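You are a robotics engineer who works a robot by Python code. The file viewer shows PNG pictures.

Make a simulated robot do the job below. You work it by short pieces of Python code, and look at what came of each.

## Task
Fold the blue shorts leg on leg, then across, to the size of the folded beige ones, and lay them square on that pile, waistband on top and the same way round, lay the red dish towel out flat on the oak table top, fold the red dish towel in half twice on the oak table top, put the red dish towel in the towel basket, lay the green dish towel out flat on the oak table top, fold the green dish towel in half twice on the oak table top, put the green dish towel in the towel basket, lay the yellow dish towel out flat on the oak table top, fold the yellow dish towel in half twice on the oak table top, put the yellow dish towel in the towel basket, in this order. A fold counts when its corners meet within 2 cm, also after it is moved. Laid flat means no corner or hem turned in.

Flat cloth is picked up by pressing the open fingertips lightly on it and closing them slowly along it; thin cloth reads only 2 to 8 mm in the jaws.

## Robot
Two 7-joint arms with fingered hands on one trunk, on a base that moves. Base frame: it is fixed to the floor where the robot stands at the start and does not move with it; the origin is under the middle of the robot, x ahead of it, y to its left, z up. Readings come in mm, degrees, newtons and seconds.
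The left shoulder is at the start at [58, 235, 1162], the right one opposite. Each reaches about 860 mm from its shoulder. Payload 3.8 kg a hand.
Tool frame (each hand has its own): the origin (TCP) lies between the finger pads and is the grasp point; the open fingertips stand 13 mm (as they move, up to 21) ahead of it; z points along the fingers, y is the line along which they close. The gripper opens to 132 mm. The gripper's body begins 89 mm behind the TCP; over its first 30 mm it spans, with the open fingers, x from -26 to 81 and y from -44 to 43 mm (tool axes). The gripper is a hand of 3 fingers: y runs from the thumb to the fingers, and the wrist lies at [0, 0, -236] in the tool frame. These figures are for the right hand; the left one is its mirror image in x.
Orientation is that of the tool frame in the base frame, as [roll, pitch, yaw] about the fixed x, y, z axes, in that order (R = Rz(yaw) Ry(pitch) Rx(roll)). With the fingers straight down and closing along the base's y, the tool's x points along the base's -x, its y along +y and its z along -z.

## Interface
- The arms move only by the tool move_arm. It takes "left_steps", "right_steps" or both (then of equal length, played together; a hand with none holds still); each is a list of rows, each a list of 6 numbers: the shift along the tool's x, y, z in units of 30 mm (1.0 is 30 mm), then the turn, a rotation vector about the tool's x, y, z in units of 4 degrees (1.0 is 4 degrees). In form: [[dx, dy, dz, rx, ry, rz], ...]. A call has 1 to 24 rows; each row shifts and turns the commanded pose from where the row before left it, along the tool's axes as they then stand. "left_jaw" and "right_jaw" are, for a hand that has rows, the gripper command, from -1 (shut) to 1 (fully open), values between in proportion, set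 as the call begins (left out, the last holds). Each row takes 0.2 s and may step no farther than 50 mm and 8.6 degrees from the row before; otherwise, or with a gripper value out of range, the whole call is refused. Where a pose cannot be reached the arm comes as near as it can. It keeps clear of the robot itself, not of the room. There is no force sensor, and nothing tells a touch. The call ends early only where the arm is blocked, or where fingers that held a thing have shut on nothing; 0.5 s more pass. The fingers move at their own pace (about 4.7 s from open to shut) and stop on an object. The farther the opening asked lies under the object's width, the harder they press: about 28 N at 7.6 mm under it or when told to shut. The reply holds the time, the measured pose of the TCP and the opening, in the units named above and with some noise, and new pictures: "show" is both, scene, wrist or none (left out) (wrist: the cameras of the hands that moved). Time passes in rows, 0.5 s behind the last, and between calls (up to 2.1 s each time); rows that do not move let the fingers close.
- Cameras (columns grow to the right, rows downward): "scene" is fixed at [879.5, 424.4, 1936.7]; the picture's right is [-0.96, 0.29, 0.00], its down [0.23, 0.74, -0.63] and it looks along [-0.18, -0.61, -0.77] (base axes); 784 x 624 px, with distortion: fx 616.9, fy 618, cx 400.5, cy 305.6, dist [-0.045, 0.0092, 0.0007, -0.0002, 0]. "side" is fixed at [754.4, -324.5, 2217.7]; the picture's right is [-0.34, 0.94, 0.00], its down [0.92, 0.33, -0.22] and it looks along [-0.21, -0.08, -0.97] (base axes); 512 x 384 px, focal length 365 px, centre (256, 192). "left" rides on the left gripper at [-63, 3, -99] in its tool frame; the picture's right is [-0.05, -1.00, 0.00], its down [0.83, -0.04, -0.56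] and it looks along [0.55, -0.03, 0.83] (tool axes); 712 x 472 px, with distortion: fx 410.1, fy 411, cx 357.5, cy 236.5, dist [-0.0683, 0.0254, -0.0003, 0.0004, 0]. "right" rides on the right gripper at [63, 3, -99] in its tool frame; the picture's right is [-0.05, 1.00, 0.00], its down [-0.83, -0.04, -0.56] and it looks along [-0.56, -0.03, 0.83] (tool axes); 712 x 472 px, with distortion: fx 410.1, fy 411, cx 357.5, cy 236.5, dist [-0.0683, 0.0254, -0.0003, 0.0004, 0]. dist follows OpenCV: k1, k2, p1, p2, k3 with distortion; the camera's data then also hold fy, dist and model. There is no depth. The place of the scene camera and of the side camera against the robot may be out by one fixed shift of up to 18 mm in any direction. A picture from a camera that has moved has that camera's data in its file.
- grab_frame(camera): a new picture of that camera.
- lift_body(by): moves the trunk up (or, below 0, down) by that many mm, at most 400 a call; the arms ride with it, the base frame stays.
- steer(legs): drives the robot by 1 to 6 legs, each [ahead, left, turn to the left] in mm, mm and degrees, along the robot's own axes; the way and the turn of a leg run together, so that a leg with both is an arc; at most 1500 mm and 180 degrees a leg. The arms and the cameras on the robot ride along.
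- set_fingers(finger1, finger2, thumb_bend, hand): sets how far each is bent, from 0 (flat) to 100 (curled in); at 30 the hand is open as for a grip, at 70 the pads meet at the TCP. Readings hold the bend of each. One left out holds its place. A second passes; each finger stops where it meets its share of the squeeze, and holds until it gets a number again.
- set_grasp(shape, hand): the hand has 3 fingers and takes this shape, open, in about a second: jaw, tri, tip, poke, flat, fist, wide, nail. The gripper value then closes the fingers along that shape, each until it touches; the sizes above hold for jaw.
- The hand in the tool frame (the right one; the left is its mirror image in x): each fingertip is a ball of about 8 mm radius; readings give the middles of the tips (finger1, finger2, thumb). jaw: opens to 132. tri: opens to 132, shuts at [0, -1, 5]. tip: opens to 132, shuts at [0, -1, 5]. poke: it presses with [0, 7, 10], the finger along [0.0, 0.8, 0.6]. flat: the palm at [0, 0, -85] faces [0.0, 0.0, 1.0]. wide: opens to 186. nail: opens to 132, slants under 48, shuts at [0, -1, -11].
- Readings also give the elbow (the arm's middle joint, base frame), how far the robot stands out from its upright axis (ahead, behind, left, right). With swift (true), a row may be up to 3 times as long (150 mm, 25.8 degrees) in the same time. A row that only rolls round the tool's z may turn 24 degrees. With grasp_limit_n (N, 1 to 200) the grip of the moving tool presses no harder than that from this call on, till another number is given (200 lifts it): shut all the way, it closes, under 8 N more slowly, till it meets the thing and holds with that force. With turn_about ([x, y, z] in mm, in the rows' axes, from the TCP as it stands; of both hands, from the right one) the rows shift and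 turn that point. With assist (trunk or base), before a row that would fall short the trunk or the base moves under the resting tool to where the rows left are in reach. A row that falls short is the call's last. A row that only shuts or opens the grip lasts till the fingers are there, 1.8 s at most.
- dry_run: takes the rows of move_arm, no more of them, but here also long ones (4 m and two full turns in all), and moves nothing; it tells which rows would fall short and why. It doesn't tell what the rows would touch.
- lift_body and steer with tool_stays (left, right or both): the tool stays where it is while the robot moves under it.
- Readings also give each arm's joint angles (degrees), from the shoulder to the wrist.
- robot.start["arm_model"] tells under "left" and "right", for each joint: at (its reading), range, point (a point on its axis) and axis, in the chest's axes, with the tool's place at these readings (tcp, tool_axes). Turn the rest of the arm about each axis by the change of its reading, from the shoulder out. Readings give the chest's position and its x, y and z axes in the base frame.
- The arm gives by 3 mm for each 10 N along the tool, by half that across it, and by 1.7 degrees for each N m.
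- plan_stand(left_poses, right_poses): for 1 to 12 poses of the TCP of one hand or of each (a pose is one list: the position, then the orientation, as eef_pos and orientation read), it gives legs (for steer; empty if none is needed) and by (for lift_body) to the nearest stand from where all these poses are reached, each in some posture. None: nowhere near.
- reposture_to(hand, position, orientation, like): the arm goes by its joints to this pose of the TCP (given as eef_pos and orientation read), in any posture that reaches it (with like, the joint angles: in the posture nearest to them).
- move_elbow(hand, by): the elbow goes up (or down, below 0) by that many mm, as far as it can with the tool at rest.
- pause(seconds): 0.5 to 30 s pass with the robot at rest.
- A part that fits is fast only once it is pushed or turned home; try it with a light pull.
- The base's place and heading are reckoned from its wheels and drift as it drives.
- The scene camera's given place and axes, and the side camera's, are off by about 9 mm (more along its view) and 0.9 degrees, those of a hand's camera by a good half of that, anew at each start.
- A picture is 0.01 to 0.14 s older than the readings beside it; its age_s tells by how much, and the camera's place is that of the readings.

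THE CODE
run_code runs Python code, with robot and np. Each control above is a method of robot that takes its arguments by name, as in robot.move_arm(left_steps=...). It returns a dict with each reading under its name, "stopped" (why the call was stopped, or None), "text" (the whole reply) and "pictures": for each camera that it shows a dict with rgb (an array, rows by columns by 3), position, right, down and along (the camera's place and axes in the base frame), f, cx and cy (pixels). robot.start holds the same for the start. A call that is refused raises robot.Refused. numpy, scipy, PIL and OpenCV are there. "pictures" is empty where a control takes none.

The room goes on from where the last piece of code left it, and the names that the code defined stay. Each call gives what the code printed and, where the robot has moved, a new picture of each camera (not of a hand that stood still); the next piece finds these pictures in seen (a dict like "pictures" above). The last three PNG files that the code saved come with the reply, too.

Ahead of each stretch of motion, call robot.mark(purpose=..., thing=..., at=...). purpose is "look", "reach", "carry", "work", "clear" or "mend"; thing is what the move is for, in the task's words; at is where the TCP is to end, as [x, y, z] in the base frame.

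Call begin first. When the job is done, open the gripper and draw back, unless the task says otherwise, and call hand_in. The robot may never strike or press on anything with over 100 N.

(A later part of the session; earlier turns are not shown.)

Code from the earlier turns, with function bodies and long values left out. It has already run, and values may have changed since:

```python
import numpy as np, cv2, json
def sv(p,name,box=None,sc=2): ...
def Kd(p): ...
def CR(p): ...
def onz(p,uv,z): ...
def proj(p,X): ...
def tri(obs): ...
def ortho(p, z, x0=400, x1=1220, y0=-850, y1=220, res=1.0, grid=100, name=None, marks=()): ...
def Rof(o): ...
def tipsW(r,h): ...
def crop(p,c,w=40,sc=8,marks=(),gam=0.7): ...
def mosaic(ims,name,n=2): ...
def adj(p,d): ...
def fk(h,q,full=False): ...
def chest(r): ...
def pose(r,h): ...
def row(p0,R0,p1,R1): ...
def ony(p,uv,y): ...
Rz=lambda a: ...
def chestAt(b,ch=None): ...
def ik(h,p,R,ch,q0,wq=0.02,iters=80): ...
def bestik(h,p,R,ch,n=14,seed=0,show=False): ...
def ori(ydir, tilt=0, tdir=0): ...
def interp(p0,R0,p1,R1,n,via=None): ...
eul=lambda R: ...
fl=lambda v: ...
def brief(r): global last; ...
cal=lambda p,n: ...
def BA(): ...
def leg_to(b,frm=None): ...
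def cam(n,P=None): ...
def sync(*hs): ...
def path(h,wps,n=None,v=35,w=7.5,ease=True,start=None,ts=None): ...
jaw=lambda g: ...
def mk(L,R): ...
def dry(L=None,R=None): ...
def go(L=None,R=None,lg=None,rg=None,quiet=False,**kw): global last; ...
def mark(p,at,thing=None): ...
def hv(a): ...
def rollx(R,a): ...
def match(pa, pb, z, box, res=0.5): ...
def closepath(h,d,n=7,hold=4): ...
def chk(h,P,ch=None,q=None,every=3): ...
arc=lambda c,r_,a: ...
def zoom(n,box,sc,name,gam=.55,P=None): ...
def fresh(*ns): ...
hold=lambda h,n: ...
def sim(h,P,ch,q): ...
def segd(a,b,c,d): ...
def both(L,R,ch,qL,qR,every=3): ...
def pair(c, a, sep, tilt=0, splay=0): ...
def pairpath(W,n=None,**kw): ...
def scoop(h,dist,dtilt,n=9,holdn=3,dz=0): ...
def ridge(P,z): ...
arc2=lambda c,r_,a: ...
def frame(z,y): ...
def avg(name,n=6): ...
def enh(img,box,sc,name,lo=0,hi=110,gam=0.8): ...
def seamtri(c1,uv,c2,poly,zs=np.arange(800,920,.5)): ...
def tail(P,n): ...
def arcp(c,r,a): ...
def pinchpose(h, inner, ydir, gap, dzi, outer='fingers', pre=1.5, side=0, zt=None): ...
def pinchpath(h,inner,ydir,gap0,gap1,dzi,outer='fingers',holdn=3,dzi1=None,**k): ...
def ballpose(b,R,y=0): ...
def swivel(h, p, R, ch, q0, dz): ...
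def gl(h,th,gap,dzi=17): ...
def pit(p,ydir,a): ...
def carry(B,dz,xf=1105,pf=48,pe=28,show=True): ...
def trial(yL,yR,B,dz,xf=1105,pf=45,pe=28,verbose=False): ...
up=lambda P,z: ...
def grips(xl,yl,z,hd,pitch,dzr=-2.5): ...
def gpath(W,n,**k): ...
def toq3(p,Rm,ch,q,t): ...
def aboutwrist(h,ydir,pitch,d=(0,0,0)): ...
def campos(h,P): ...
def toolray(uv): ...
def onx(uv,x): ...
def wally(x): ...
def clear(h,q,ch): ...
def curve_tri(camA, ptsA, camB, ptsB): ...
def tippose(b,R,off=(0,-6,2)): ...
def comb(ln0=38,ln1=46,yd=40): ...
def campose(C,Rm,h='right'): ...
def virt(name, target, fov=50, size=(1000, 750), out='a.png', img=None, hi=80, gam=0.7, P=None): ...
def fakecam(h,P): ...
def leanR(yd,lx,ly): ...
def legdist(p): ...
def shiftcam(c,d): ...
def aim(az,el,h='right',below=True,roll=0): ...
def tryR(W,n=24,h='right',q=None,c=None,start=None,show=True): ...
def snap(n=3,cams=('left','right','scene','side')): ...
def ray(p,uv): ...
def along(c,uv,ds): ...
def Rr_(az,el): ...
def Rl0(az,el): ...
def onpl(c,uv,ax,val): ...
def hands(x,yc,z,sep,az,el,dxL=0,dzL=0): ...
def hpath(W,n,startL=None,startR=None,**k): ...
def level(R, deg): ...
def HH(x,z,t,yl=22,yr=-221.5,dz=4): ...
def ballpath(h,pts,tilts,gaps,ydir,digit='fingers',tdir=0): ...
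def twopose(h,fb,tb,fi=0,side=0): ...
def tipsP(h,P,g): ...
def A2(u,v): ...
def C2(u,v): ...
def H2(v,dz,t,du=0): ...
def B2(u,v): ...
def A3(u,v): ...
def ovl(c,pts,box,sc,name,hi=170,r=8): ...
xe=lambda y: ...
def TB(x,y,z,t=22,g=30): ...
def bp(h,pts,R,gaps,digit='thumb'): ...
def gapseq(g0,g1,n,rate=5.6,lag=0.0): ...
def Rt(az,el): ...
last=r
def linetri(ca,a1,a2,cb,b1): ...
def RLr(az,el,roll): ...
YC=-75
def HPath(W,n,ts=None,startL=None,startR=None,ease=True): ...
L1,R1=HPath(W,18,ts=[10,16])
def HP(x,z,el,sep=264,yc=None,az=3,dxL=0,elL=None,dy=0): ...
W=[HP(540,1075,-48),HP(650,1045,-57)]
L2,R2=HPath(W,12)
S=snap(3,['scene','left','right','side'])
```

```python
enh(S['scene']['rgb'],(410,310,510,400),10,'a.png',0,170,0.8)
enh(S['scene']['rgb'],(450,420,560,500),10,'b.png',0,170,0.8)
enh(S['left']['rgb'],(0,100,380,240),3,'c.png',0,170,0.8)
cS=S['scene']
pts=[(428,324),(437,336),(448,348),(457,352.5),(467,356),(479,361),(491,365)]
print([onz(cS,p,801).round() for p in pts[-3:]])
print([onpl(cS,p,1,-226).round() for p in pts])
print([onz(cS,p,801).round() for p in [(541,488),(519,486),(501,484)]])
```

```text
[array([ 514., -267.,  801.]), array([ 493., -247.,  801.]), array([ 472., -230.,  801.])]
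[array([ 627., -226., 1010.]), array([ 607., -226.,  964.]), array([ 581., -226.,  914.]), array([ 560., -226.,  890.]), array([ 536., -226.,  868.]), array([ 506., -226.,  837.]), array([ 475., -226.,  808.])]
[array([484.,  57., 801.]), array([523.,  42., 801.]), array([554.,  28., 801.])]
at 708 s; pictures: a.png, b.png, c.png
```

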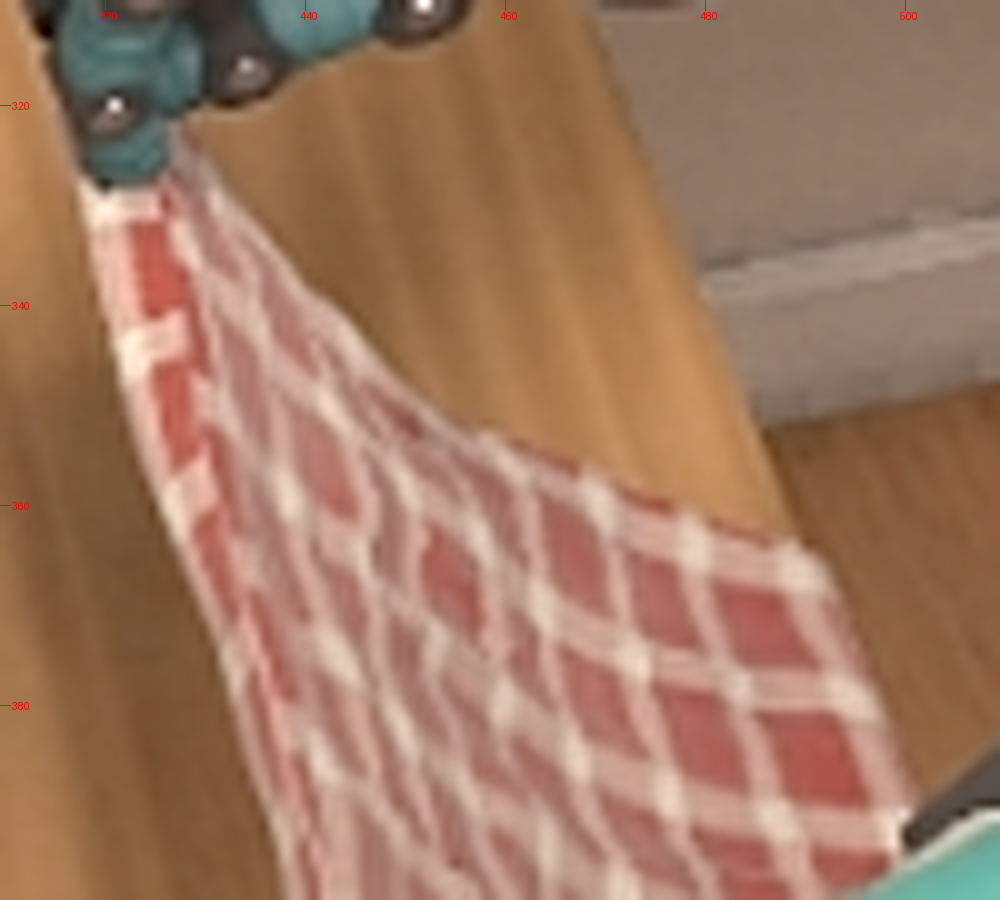

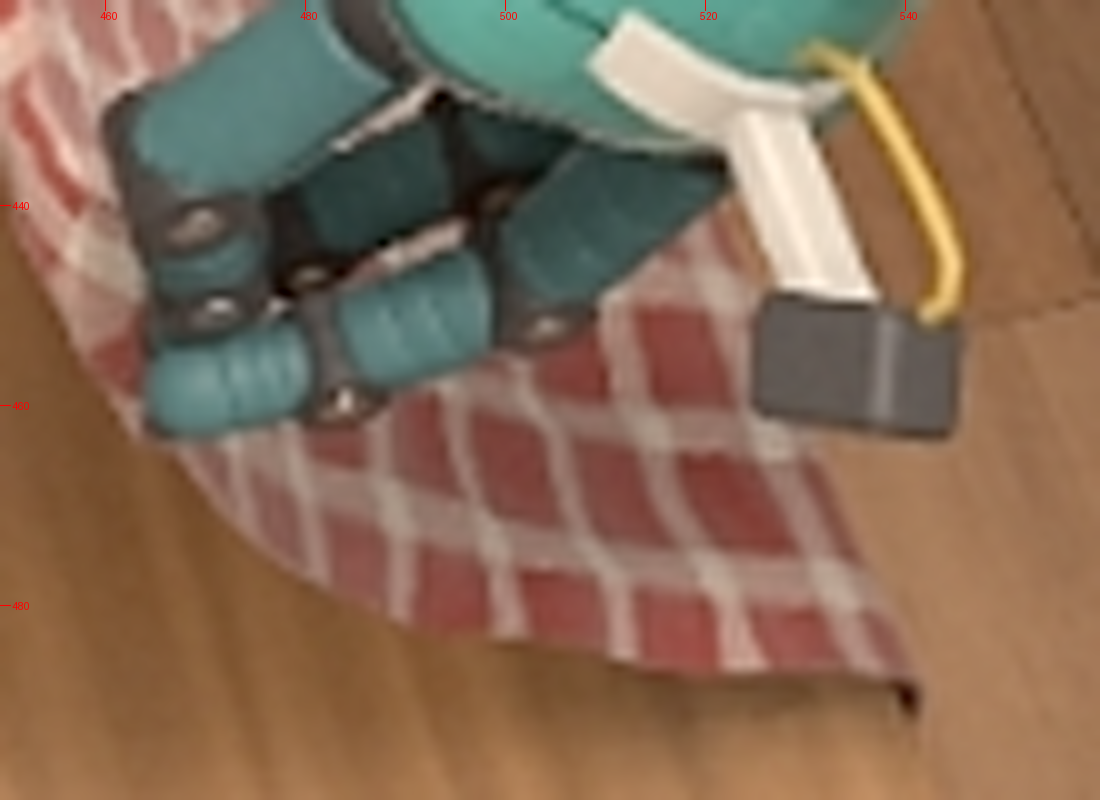

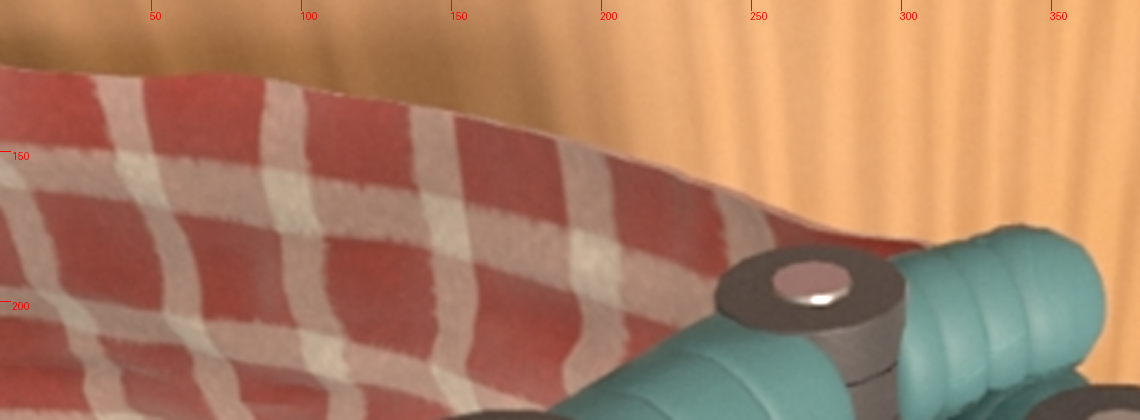

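```python
W=[HP(715,1035,-47)]
L2,R2=HPath(W,6)
print(dry(L2,R2))
go(L2,R2)
print(last['left_fingertips'],last['right_fingertips'])
S=snap(3,['scene','left','right','side'])
enh(S['scene']['rgb'],(380,300,510,400),8,'a.png',0,170,0.8)
enh(S['scene']['rgb'],(430,420,560,500),8,'b.png',0,170,0.8)
enh(S['side']['rgb'],(280,200,400,300),8,'c.png',0,170,0.8)
```

```text
every row is in reach
True
t 709.8 stopped None base [-59.7, -99.8, -0.1] chest [-44.2, -97.2, 1146.2] trunk [-442.0, 39.0]
  left [722.2, 42.5, 1034.4] [-136.9, 0.3, -96.0] gap 0.0 q [ 100.   41.  -62.   59. -120.   63.   37.] el [ 314.  220. 1163.]
  right [708.7, -221.0, 1033.0] [137.1, 0.1, 90.1] gap 0.0 q [ 99.  38. -57.  62.  51. -70.  46.] el [ 317. -403. 1151.]
  err left [ 0.3 -0.2 -0.6] [ 0.3 -0.1 -0. ] gap 0.0 tipz [1031.8 1029.1 1030.5]
  err right [ 0.6  0.3 -2. ] [-0.1  0.1  0.1] gap 0.0 tipz [1031.2 1031.7 1031.6]
[[-11.9, 0.1, 3.5], [12.1, 2.2, 5.1], [0.0, 2.9, 2.6]] [[12.7, 3.2, 5.4], [-11.4, 2.3, 3.9], [0.0, -0.3, 1.6]]
at 711 s; pictures: scene, right, left, side, a.png, b.png, c.png
```

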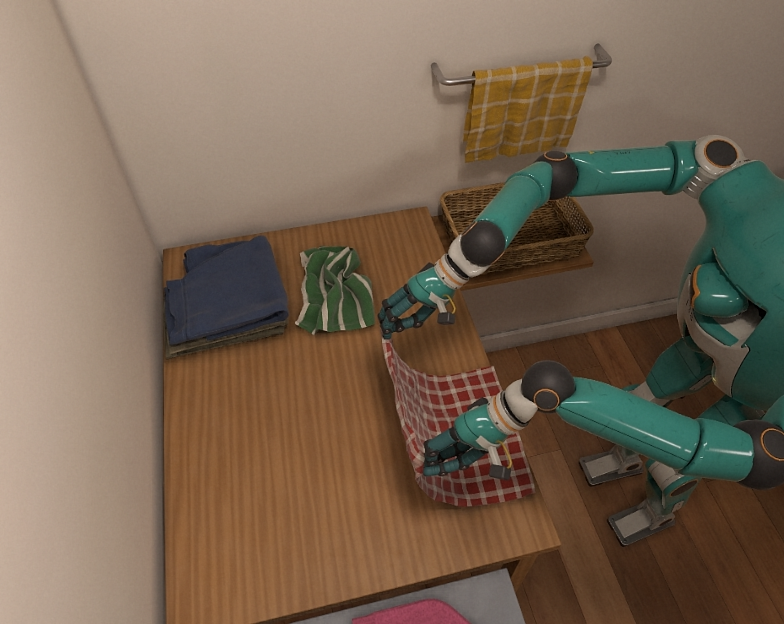

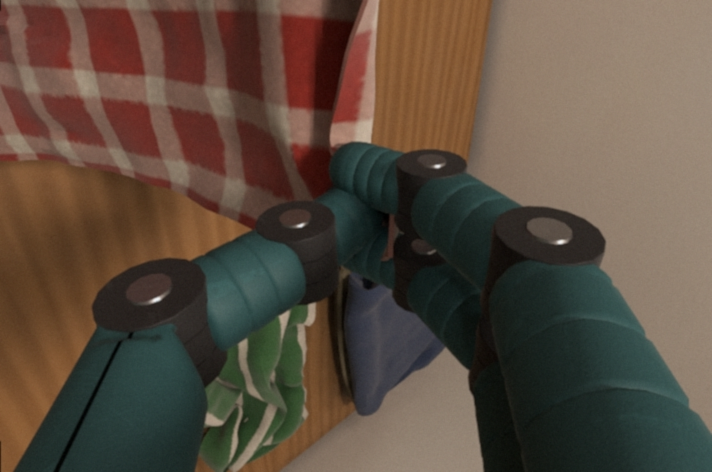

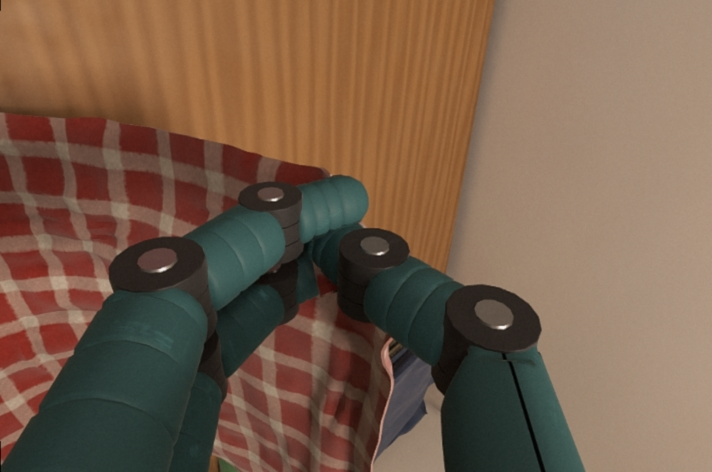

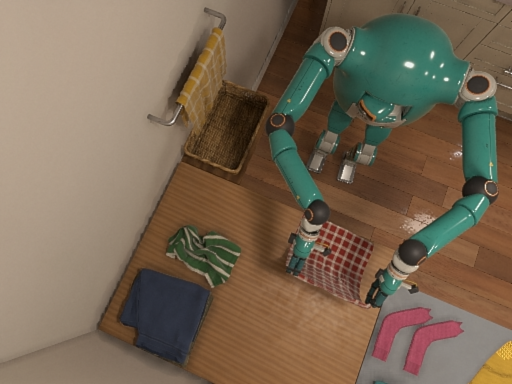

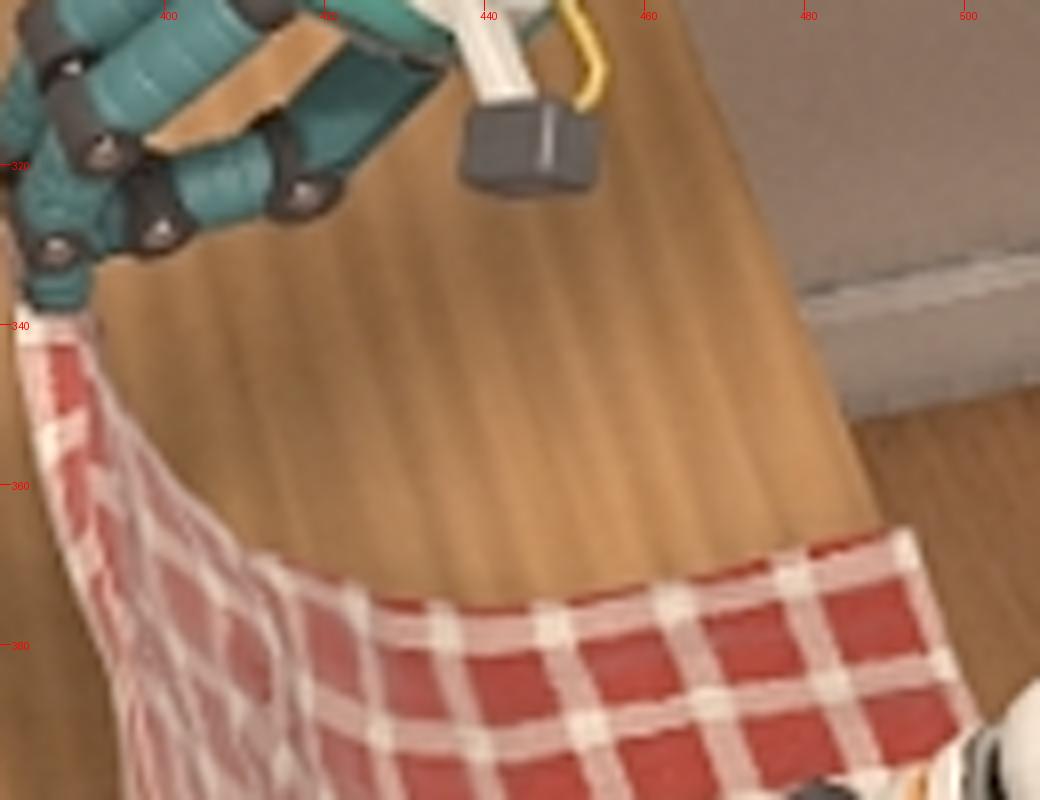

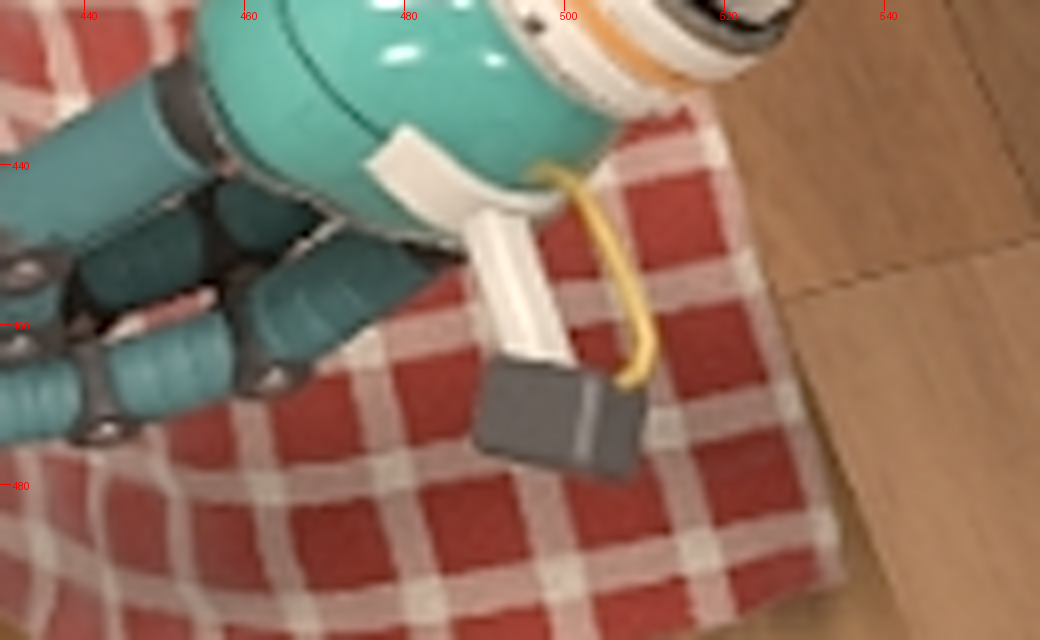

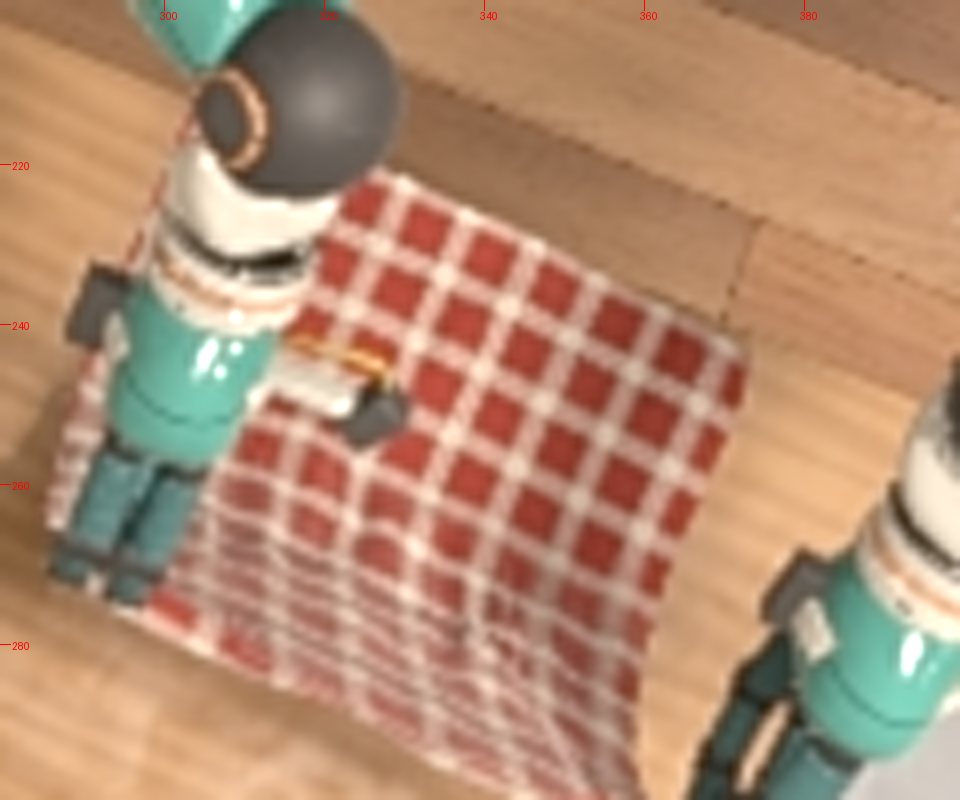

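```python
cS,cD=S['scene'],S['side']
for uv in [(493,365),(502,390),(520,436),(526,458),(535,491.5)]:
    X=onz(cS,uv,802);print(uv,X.round(1),round(X[0]-xe(X[1]),1))
for uv in [(470,318),(488,362),(529,460),(540,490)]:
    X=onz(cS,uv,800.5);print('edge',X.round(1),round(X[0]-xe(X[1]),1))
print(tri([(cS,(535,491.5)),(cD,(372.7,243.3))]), onz(cD,(372.7,243.3),802))
ortho(cS,802,440,720,-280,120,0.4,20,'a.png')
```

```text
(493, 365) [ 468.1 -228.4  802. ] -4.5
(502, 390) [ 473.4 -164.2  802. ] -2.6
(520, 436) [479.5 -54.4 802. ] -2.2
(526, 458) [487.1  -7.1 802. ] 3.0
(535, 491.5) [498.3  60.9 802. ] 10.6
edge [ 470.2 -365.   800.5] 4.7
edge [ 475.2 -239.7  800.5] 3.2
edge [482.6  -2.1 800.5] -1.8
edge [487.4  60.4 800.5] -0.3
(array([499.5,  62.1, 805.7]), [0.039139301245812504, 0.03913930124593062]) [498.9  63.1 802. ]
at 711 s; pictures: a.png
```

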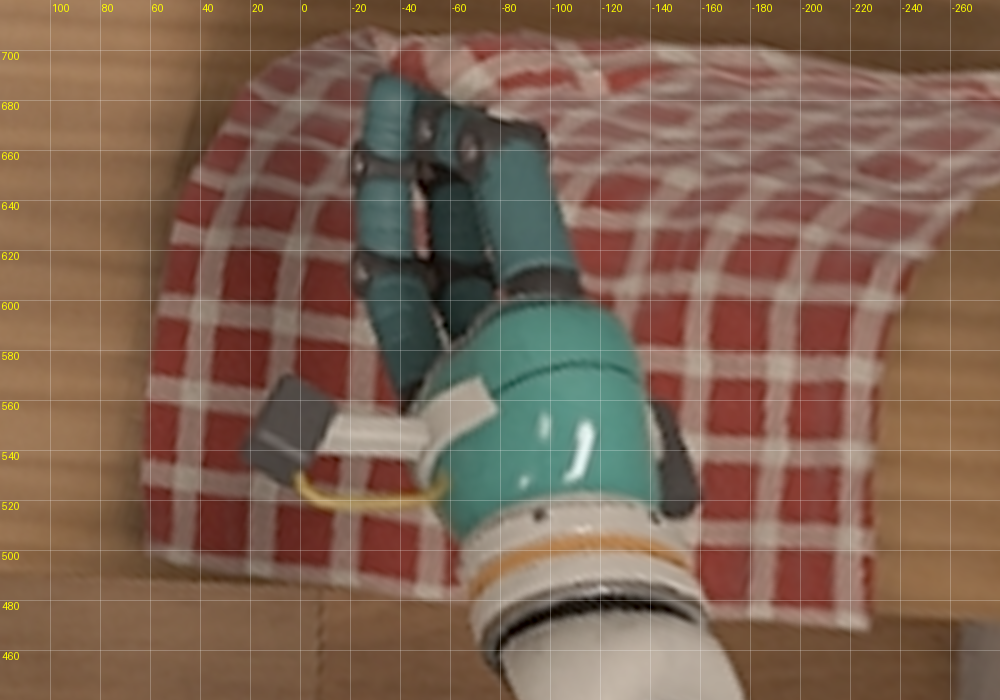

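```python
def HQ(d,z,el,elL=None,dzL=0,sep=265.5):
    # d: distance ahead of the trailing hem
    c=np.array([483.5+1,-81.2]); a=np.radians(-5.9); u=np.array([np.cos(a),np.sin(a)]); v=np.array([-u[1],u[0]])
    pl=c+u*d+v*sep/2; pr=c+u*d-v*sep/2
    return (np.array([*pl,z+dzL]),RLr(-8,el if elL is None else elL,-180)),(np.array([*pr,z]),Rt(-4,el))
W=[HQ(212,972,-52),HQ(140,922,-48,-52),HQ(70,872,-44,-51,3),HQ(22,832,-40,-50,6)]
L3,R3=HPath(W,18)
print(L3[-1][0],R3[-1][0])
ch=chest(last); qL=np.array(last['left_joint angles']); qR=np.array(last['right_joint angles'])
both(L3,R3,ch,qL,qR,4)
if dry(L3,R3):
    mark('work',[506,-83,832])
    go(L3,R3)
    print(last['left_fingertips'],last['right_fingertips'])
    S=snap(3,['scene','left','right','side'])
    enh(S['scene']['rgb'],(380,320,580,530),5,'a.png',0,170,0.8)
```

```text
[520.   48.6 838. ] [ 492.7 -215.5  832. ]
0 L 0 [ 722.   40. 1026.] [ 100.   40.  -62.   59. -120.   63.   36.] R 0 [ 706. -224. 1026.] [ 98.  39. -57.  63.  51. -71.  47.] elR [ 316. -406. 1148.] d 280
4 L 0 [704.  29. 964.] [  96.   39.  -63.   60. -119.   62.   37.] R 0 [ 675. -235.  964.] [ 92.  41. -59.  71.  49. -73.  55.] elR [ 309. -426. 1119.] d 276
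8 L 0 [641.  36. 924.] [  88.   48.  -64.   82. -126.   64.   51.] R 0 [ 614. -228.  925.] [ 84.  46. -61.  92.  40. -77.  69.] elR [ 289. -465. 1090.] d 277
12 L 0 [582.  42. 885.] [  81.   53.  -66.   98. -134.   66.   62.] R 0 [ 555. -222.  883.] [ 77.  48. -64. 106.  29. -80.  80.] elR [ 271. -485. 1059.] d 278
16 L 0 [527.  48. 843.] [  74.   56.  -67.  110. -144.   67.   71.] R 0 [ 499. -216.  838.] [ 70.  47. -70. 115.  15. -85.  90.] elR [ 251. -493. 1022.] d 280
17 L 0 [520.  49. 838.] [  73.   57.  -68.  111. -146.   67.   72.] R 0 [ 493. -216.  832.] [ 69.  47. -70. 116.  13. -85.  91.] elR [ 248. -493. 1017.] d 280
every row is in reach
t 715.1 stopped None base [-59.7, -99.8, -0.1] chest [-44.2, -97.3, 1146.4] trunk [-442.0, 39.0]
  left [520.2, 48.8, 837.4] [-140.0, -0.2, -97.8] gap 0.0 q [  73.   56.  -67.  111. -146.   67.   72.] el [ 241.  337. 1062.]
  right [492.5, -215.8, 830.9] [130.2, 0.1, 85.9] gap 0.0 q [ 69.  47. -71. 116.  13. -85.  91.] el [ 249. -493. 1017.]
  err left [ 0.2  0.2 -0.6] [-0.2  0.   0.2] gap 0.0 tipz [834.6 832.1 833.5]
  err right [-0.2 -0.3 -1.1] [-0.1  0.2 -0.1] gap 0.0 tipz [829.8 829.3 829.6]
[[-11.9, 0.1, 3.5], [12.1, 2.2, 5.1], [0.0, 2.9, 2.6]] [[12.7, 3.2, 5.4], [-12.4, 1.0, 3.7], [0.0, -0.3, 1.6]]
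at 715 s; pictures: scene, right, left, side, a.png
```

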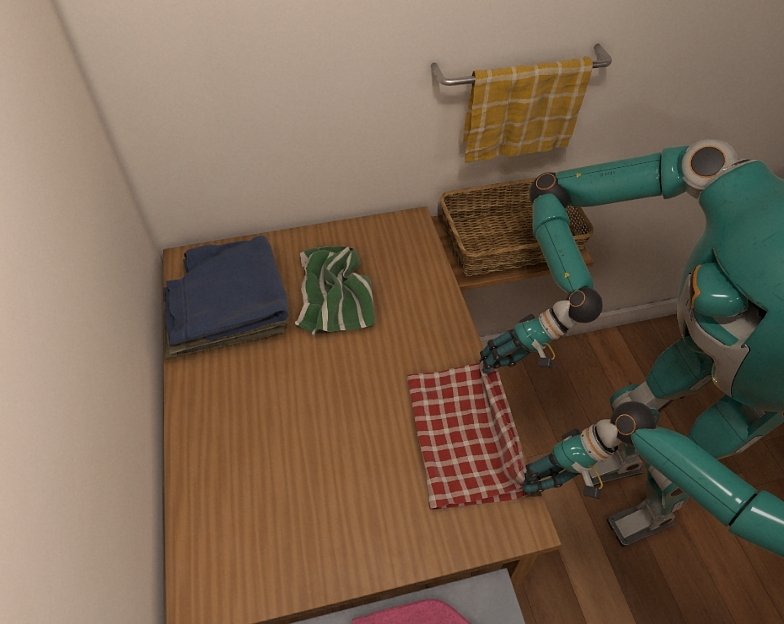

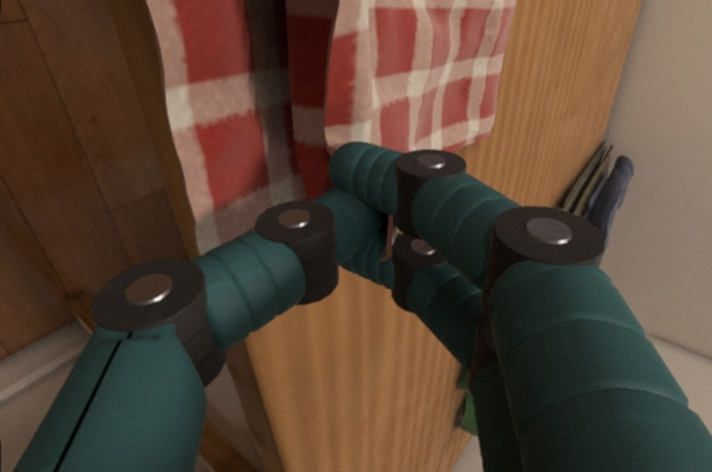

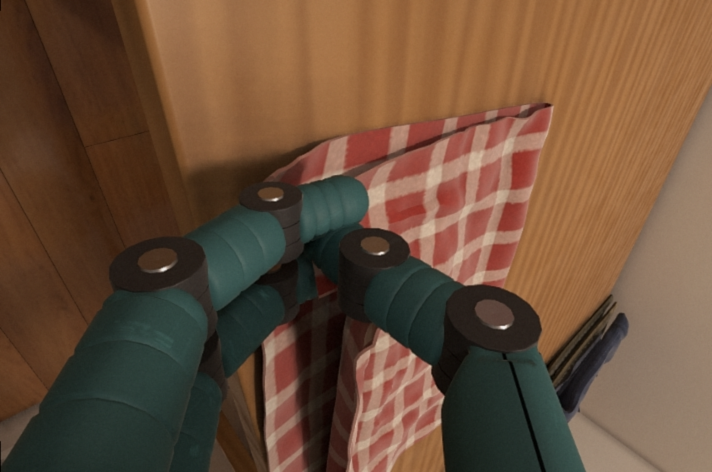

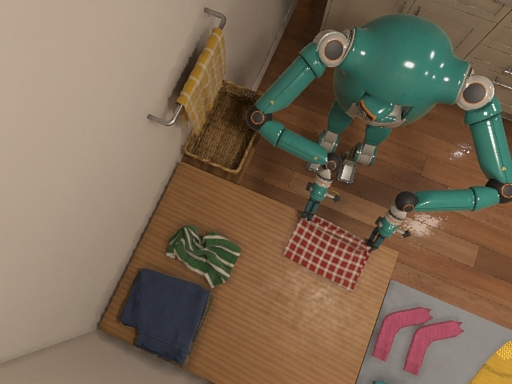

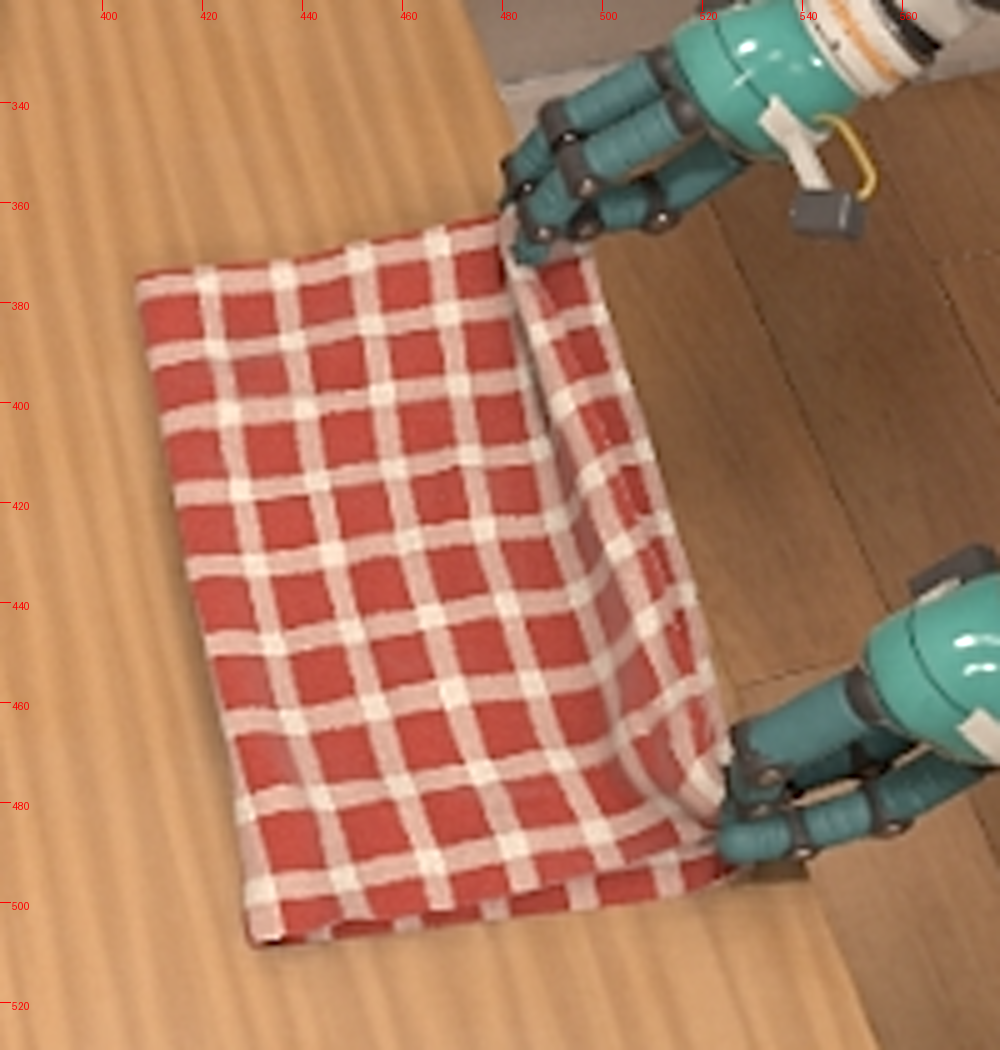

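```python
ortho(S['scene'],806,440,720,-280,120,0.4,20,'a.png')
ortho(S['left'],806,460,720,-40,100,0.25,20,'b.png')
ortho(S['right'],804,440,700,-280,-130,0.25,20,'c.png')
```

```text
at 715 s; pictures: a.png, b.png, c.png
```

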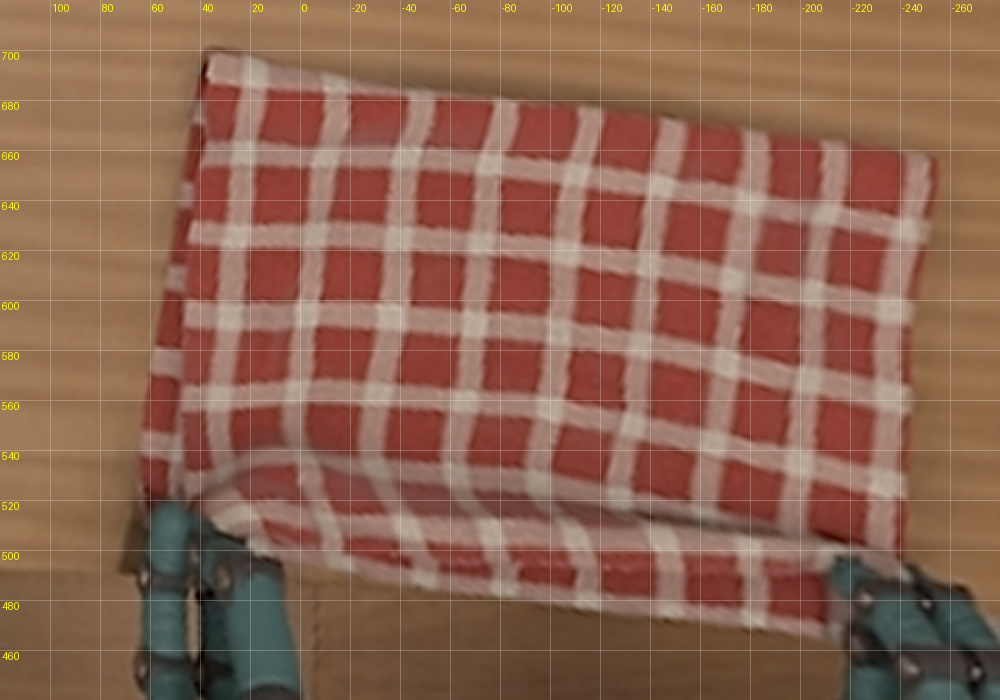

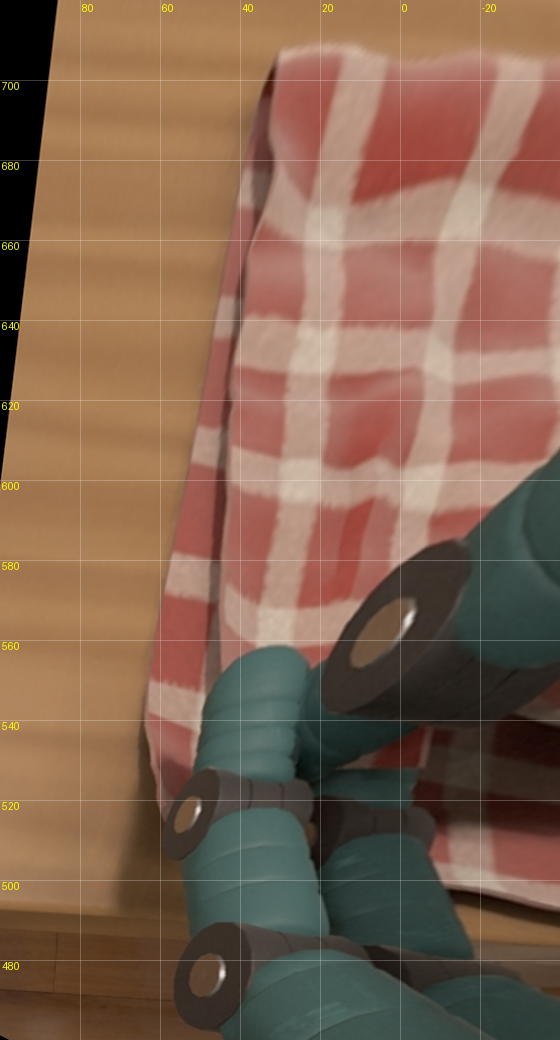

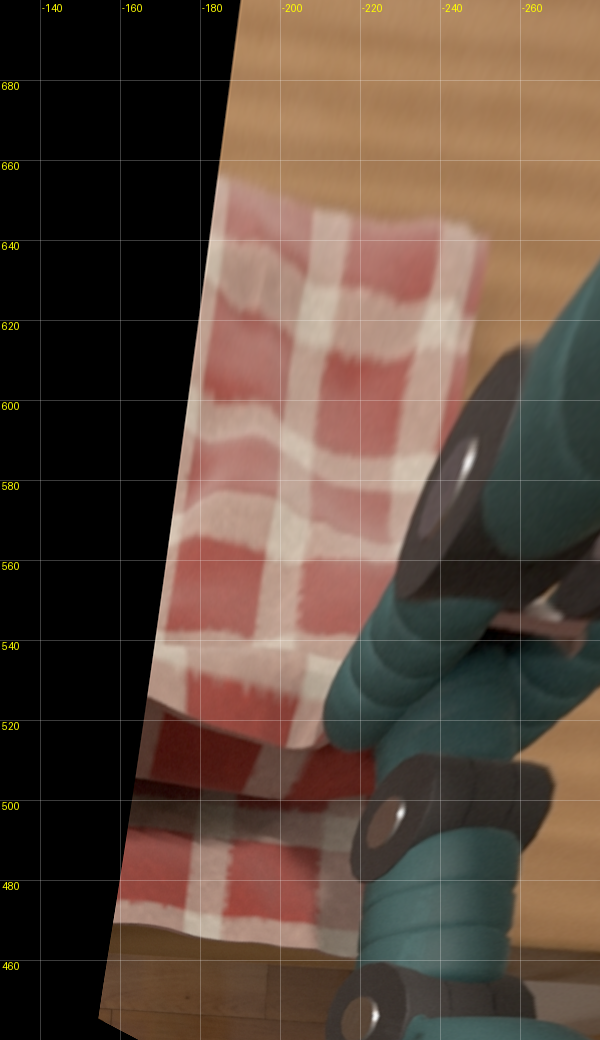

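```python
def HQ(d,h,el,elL=None,sep=265.5,dv=0,ddL=0):
    c=np.array([486.5,-71.0]); a=np.radians(-7.8); u=np.array([np.cos(a),np.sin(a)]); v=np.array([-u[1],u[0]])
    pl=c+u*(d+ddL)+v*(sep/2+dv); pr=c+u*d+v*(dv-sep/2)
    return (np.array([*pl,803+h+2]),RLr(-9,el if elL is None else elL,-180)),(np.array([*pr,801+h]),Rt(-6,el))
W=[HQ(105,105,-44,-51),HQ(200,190,-50),HQ(232,160,-50),HQ(170,128,-47,-51),HQ(110,72,-43,-51),HQ(58,24,-40,-50)]
L3,R3=HPath(W,24)
print(L3[-1][0],R3[-1][0])
ch=chest(last); qL=np.array(last['left_joint angles']); qR=np.array(last['right_joint angles'])
both(L3,R3,ch,qL,qR,4)
if dry(L3,R3):
    mark('mend',[544,-79,825])
    go(L3,R3)
    print(last['left_fingertips'],last['right_fingertips'])
    S=snap(3,['scene','left','right','side'])
    ortho(S['scene'],806,440,740,-280,120,0.4,20,'a.png')
    ortho(S['left'],804,460,740,-40,100,0.25,20,'b.png')
    ortho(S['right'],802,440,720,-280,-130,0.25,20,'c.png')
```

```text
[562.   52.7 829. ] [ 525.9 -210.4  825. ]
0 L 0 [529.  49. 845.] [  74.   56.  -67.  110. -144.   67.   71.] R 0 [ 500. -216.  839.] [ 70.  47. -70. 115.  15. -85.  90.] elR [ 252. -492. 1022.] d 280
4 L 0 [597.  47. 900.] [  83.   54.  -65.   96. -132.   64.   58.] R 0 [ 562. -216.  896.] [ 79.  46. -64. 105.  28. -82.  82.] elR [ 277. -476. 1063.] d 276
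8 L 0 [663.  40. 971.] [  92.   48.  -63.   78. -122.   64.   45.] R 0 [ 627. -223.  967.] [ 89.  45. -59.  89.  42. -80.  68.] elR [ 299. -451. 1110.] d 274
12 L 0 [732.  29. 972.] [  98.   35.  -63.   50. -117.   58.   30.] R 0 [ 696. -234.  968.] [ 94.  37. -59.  64.  47. -72.  54.] elR [ 314. -406. 1121.] d 273
16 L 0 [666.  38. 928.] [  89.   46.  -64.   76. -124.   61.   46.] R 0 [ 630. -225.  924.] [ 85.  43. -62.  88.  38. -76.  70.] elR [ 295. -451. 1087.] d 275
20 L 0 [602.  47. 866.] [  80.   52.  -66.   92. -135.   61.   58.] R 0 [ 566. -216.  862.] [ 76.  44. -66. 102.  23. -79.  83.] elR [ 273. -471. 1044.] d 277
23 L 0 [562.  53. 829.] [  74.   54.  -68.  101. -143.   61.   66.] R 0 [ 526. -210.  825.] [ 71.  43. -70. 108.  14. -82.  90.] elR [ 258. -475. 1015.] d 278
every row is in reach
t 720.9 stopped None base [-59.7, -99.8, -0.1] chest [-44.3, -97.3, 1146.4] trunk [-442.0, 39.0]
  left [562.3, 53.0, 828.4] [-140.3, 0.1, -99.1] gap 0.0 q [  75.   54.  -68.  100. -142.   60.   66.] el [ 252.  323. 1063.]
  right [526.1, -210.7, 823.0] [130.4, 0.2, 83.9] gap 0.0 q [ 71.  43. -70. 107.  14. -82.  89.] el [ 258. -474. 1014.]
  err left [ 0.3  0.3 -0.6] [ 0.1  0.3 -0.1] gap 0.0 tipz [825.7 823.  824.5]
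  err right [ 0.2 -0.3 -2. ] [-0.2  0.4 -0.1] gap 0.0 tipz [821.9 821.4 821.7]
[[-11.9, 0.1, 3.5], [12.1, 2.2, 5.1], [0.0, 2.9, 2.6]] [[12.7, 3.2, 5.4], [-12.4, 1.0, 3.7], [0.0, -0.3, 1.6]]
at 721 s; pictures: scene, right, left, side, a.png, b.png, c.png
```

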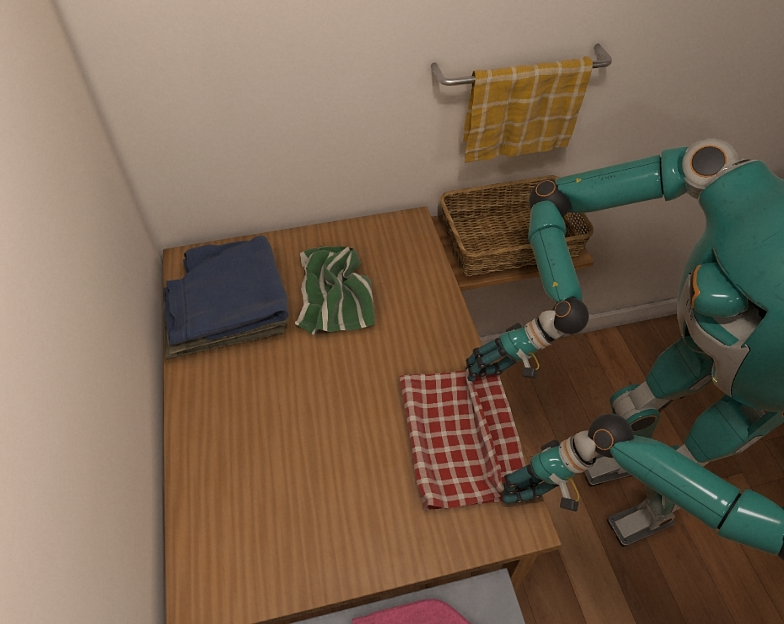

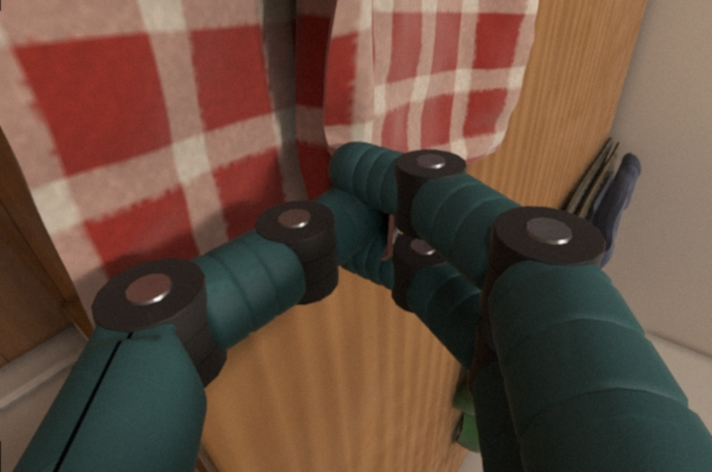

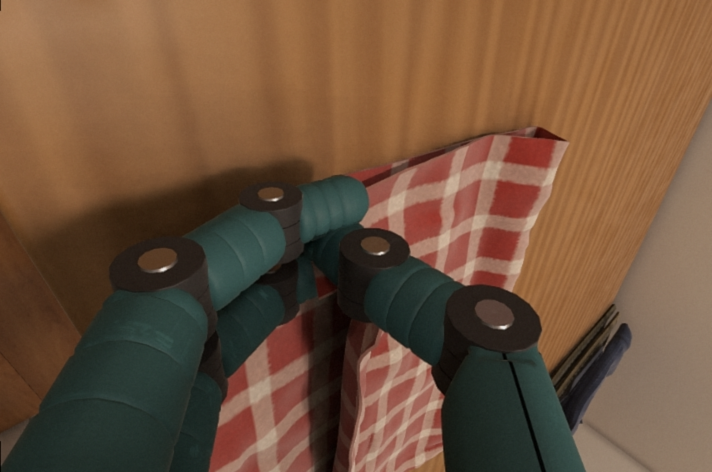

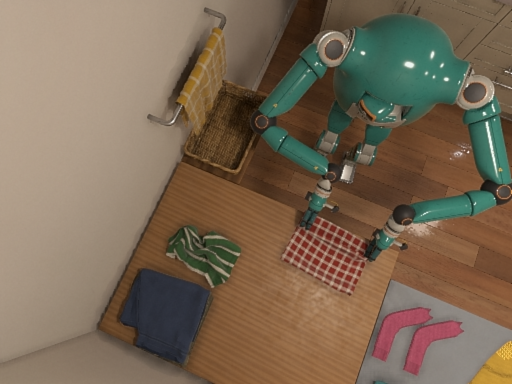

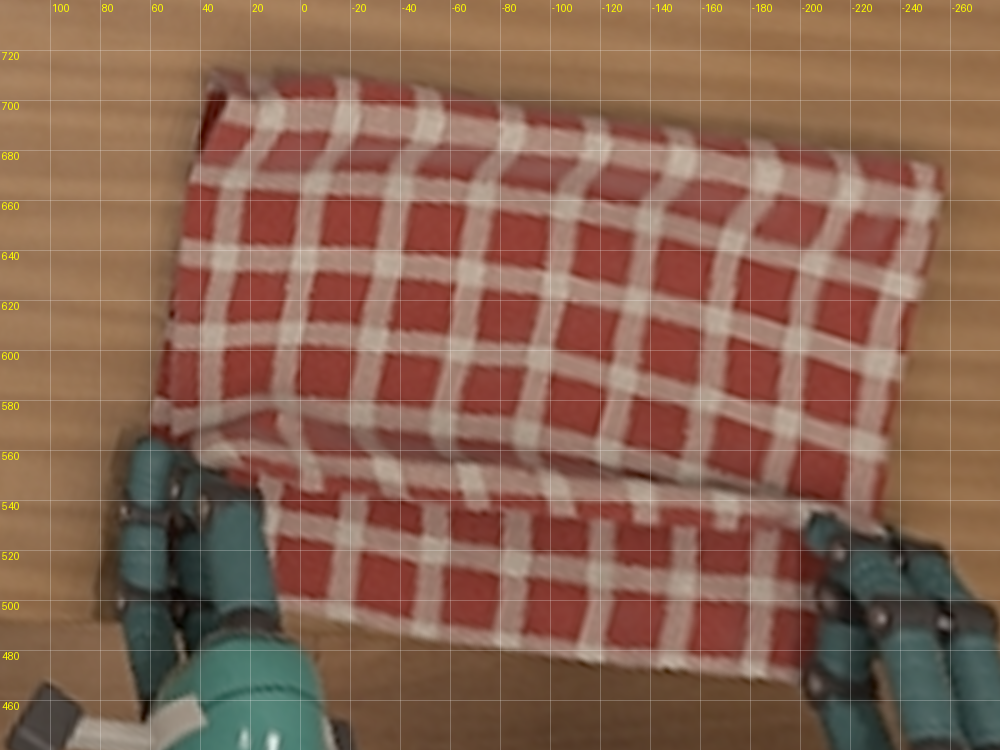

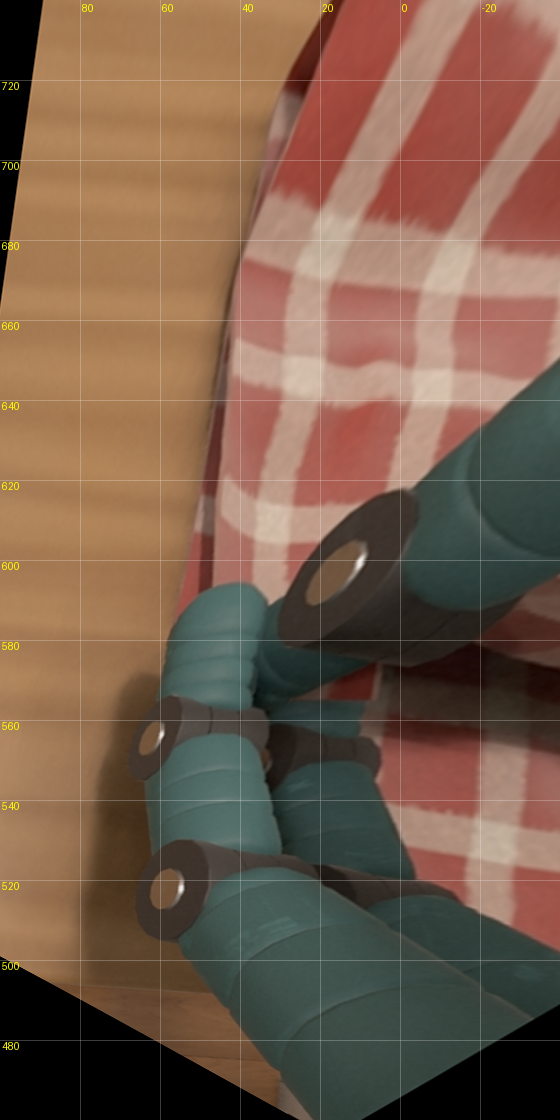

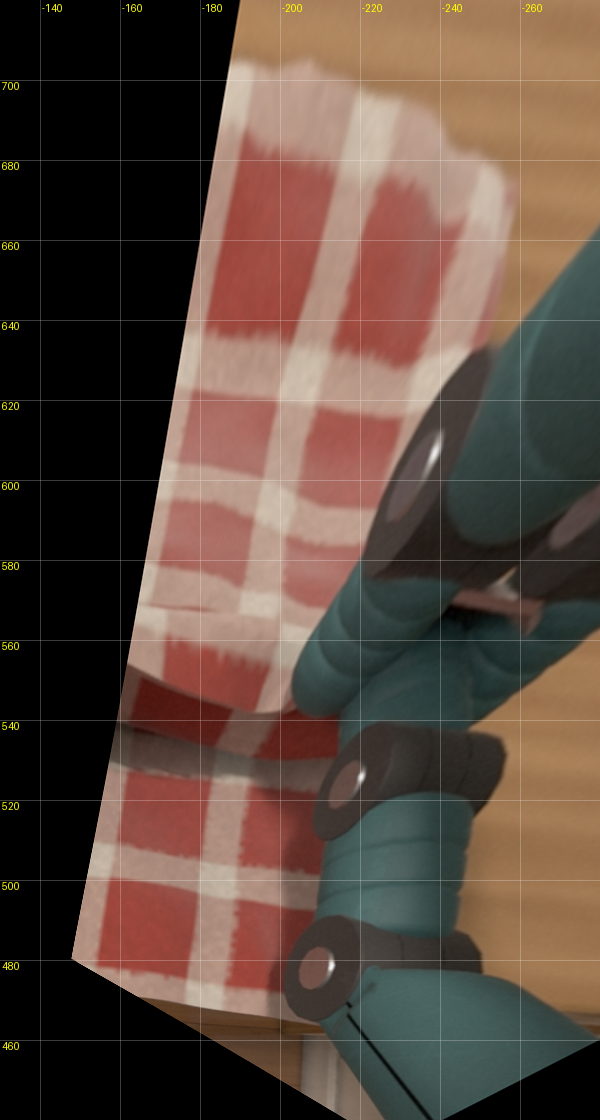

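```python
W=[HQ(14,23,-48,-51,dv=0,ddL=2)]
L3,R3=HPath(W,6)
print(L3[-1][0],R3[-1][0])
if dry(L3,R3):
    mark('work',[500,-73,824])
    go(L3,R3)
    print(last['left_fingertips'],last['right_fingertips'])
    S=snap(3,['scene','left','right','side'])
    ortho(S['scene'],806,440,740,-280,120,0.4,20,'a.png')
    ortho(S['left'],804,460,740,-40,100,0.25,20,'b.png')
    ortho(S['right'],802,440,720,-280,-130,0.25,20,'c.png')
```

```text
[520.4  58.4 828. ] [ 482.4 -204.4  824. ]
every row is in reach
t 722.7 stopped None base [-59.7, -99.8, -0.1] chest [-44.5, -97.2, 1146.8] trunk [-442.0, 39.0]
  left [520.6, 59.1, 827.5] [-141.2, -0.1, -99.0] gap 0.0 q [  72.   58.  -67.  110. -144.   64.   69.] el [ 236.  342. 1062.]
  right [482.9, -204.4, 822.3] [138.3, 0.0, 84.0] gap 0.0 q [ 70.  44. -68. 113.  23. -88.  89.] el [ 257. -478. 1017.]
  err left [ 0.2  0.7 -0.5] [-0.1  0.2 -0. ] gap 0.0 tipz [824.7 822.2 823.7]
  err right [ 0.5  0.  -1.7] [0.  0.3 0. ] gap 0.0 tipz [820.4 820.2 820.9]
[[-11.9, 0.1, 3.5], [12.1, 2.2, 5.1], [0.0, 2.9, 2.6]] [[12.7, 3.2, 5.4], [-12.4, 1.0, 3.7], [0.0, -0.3, 1.6]]
at 723 s; pictures: scene, right, left, side, a.png, b.png, c.png
```

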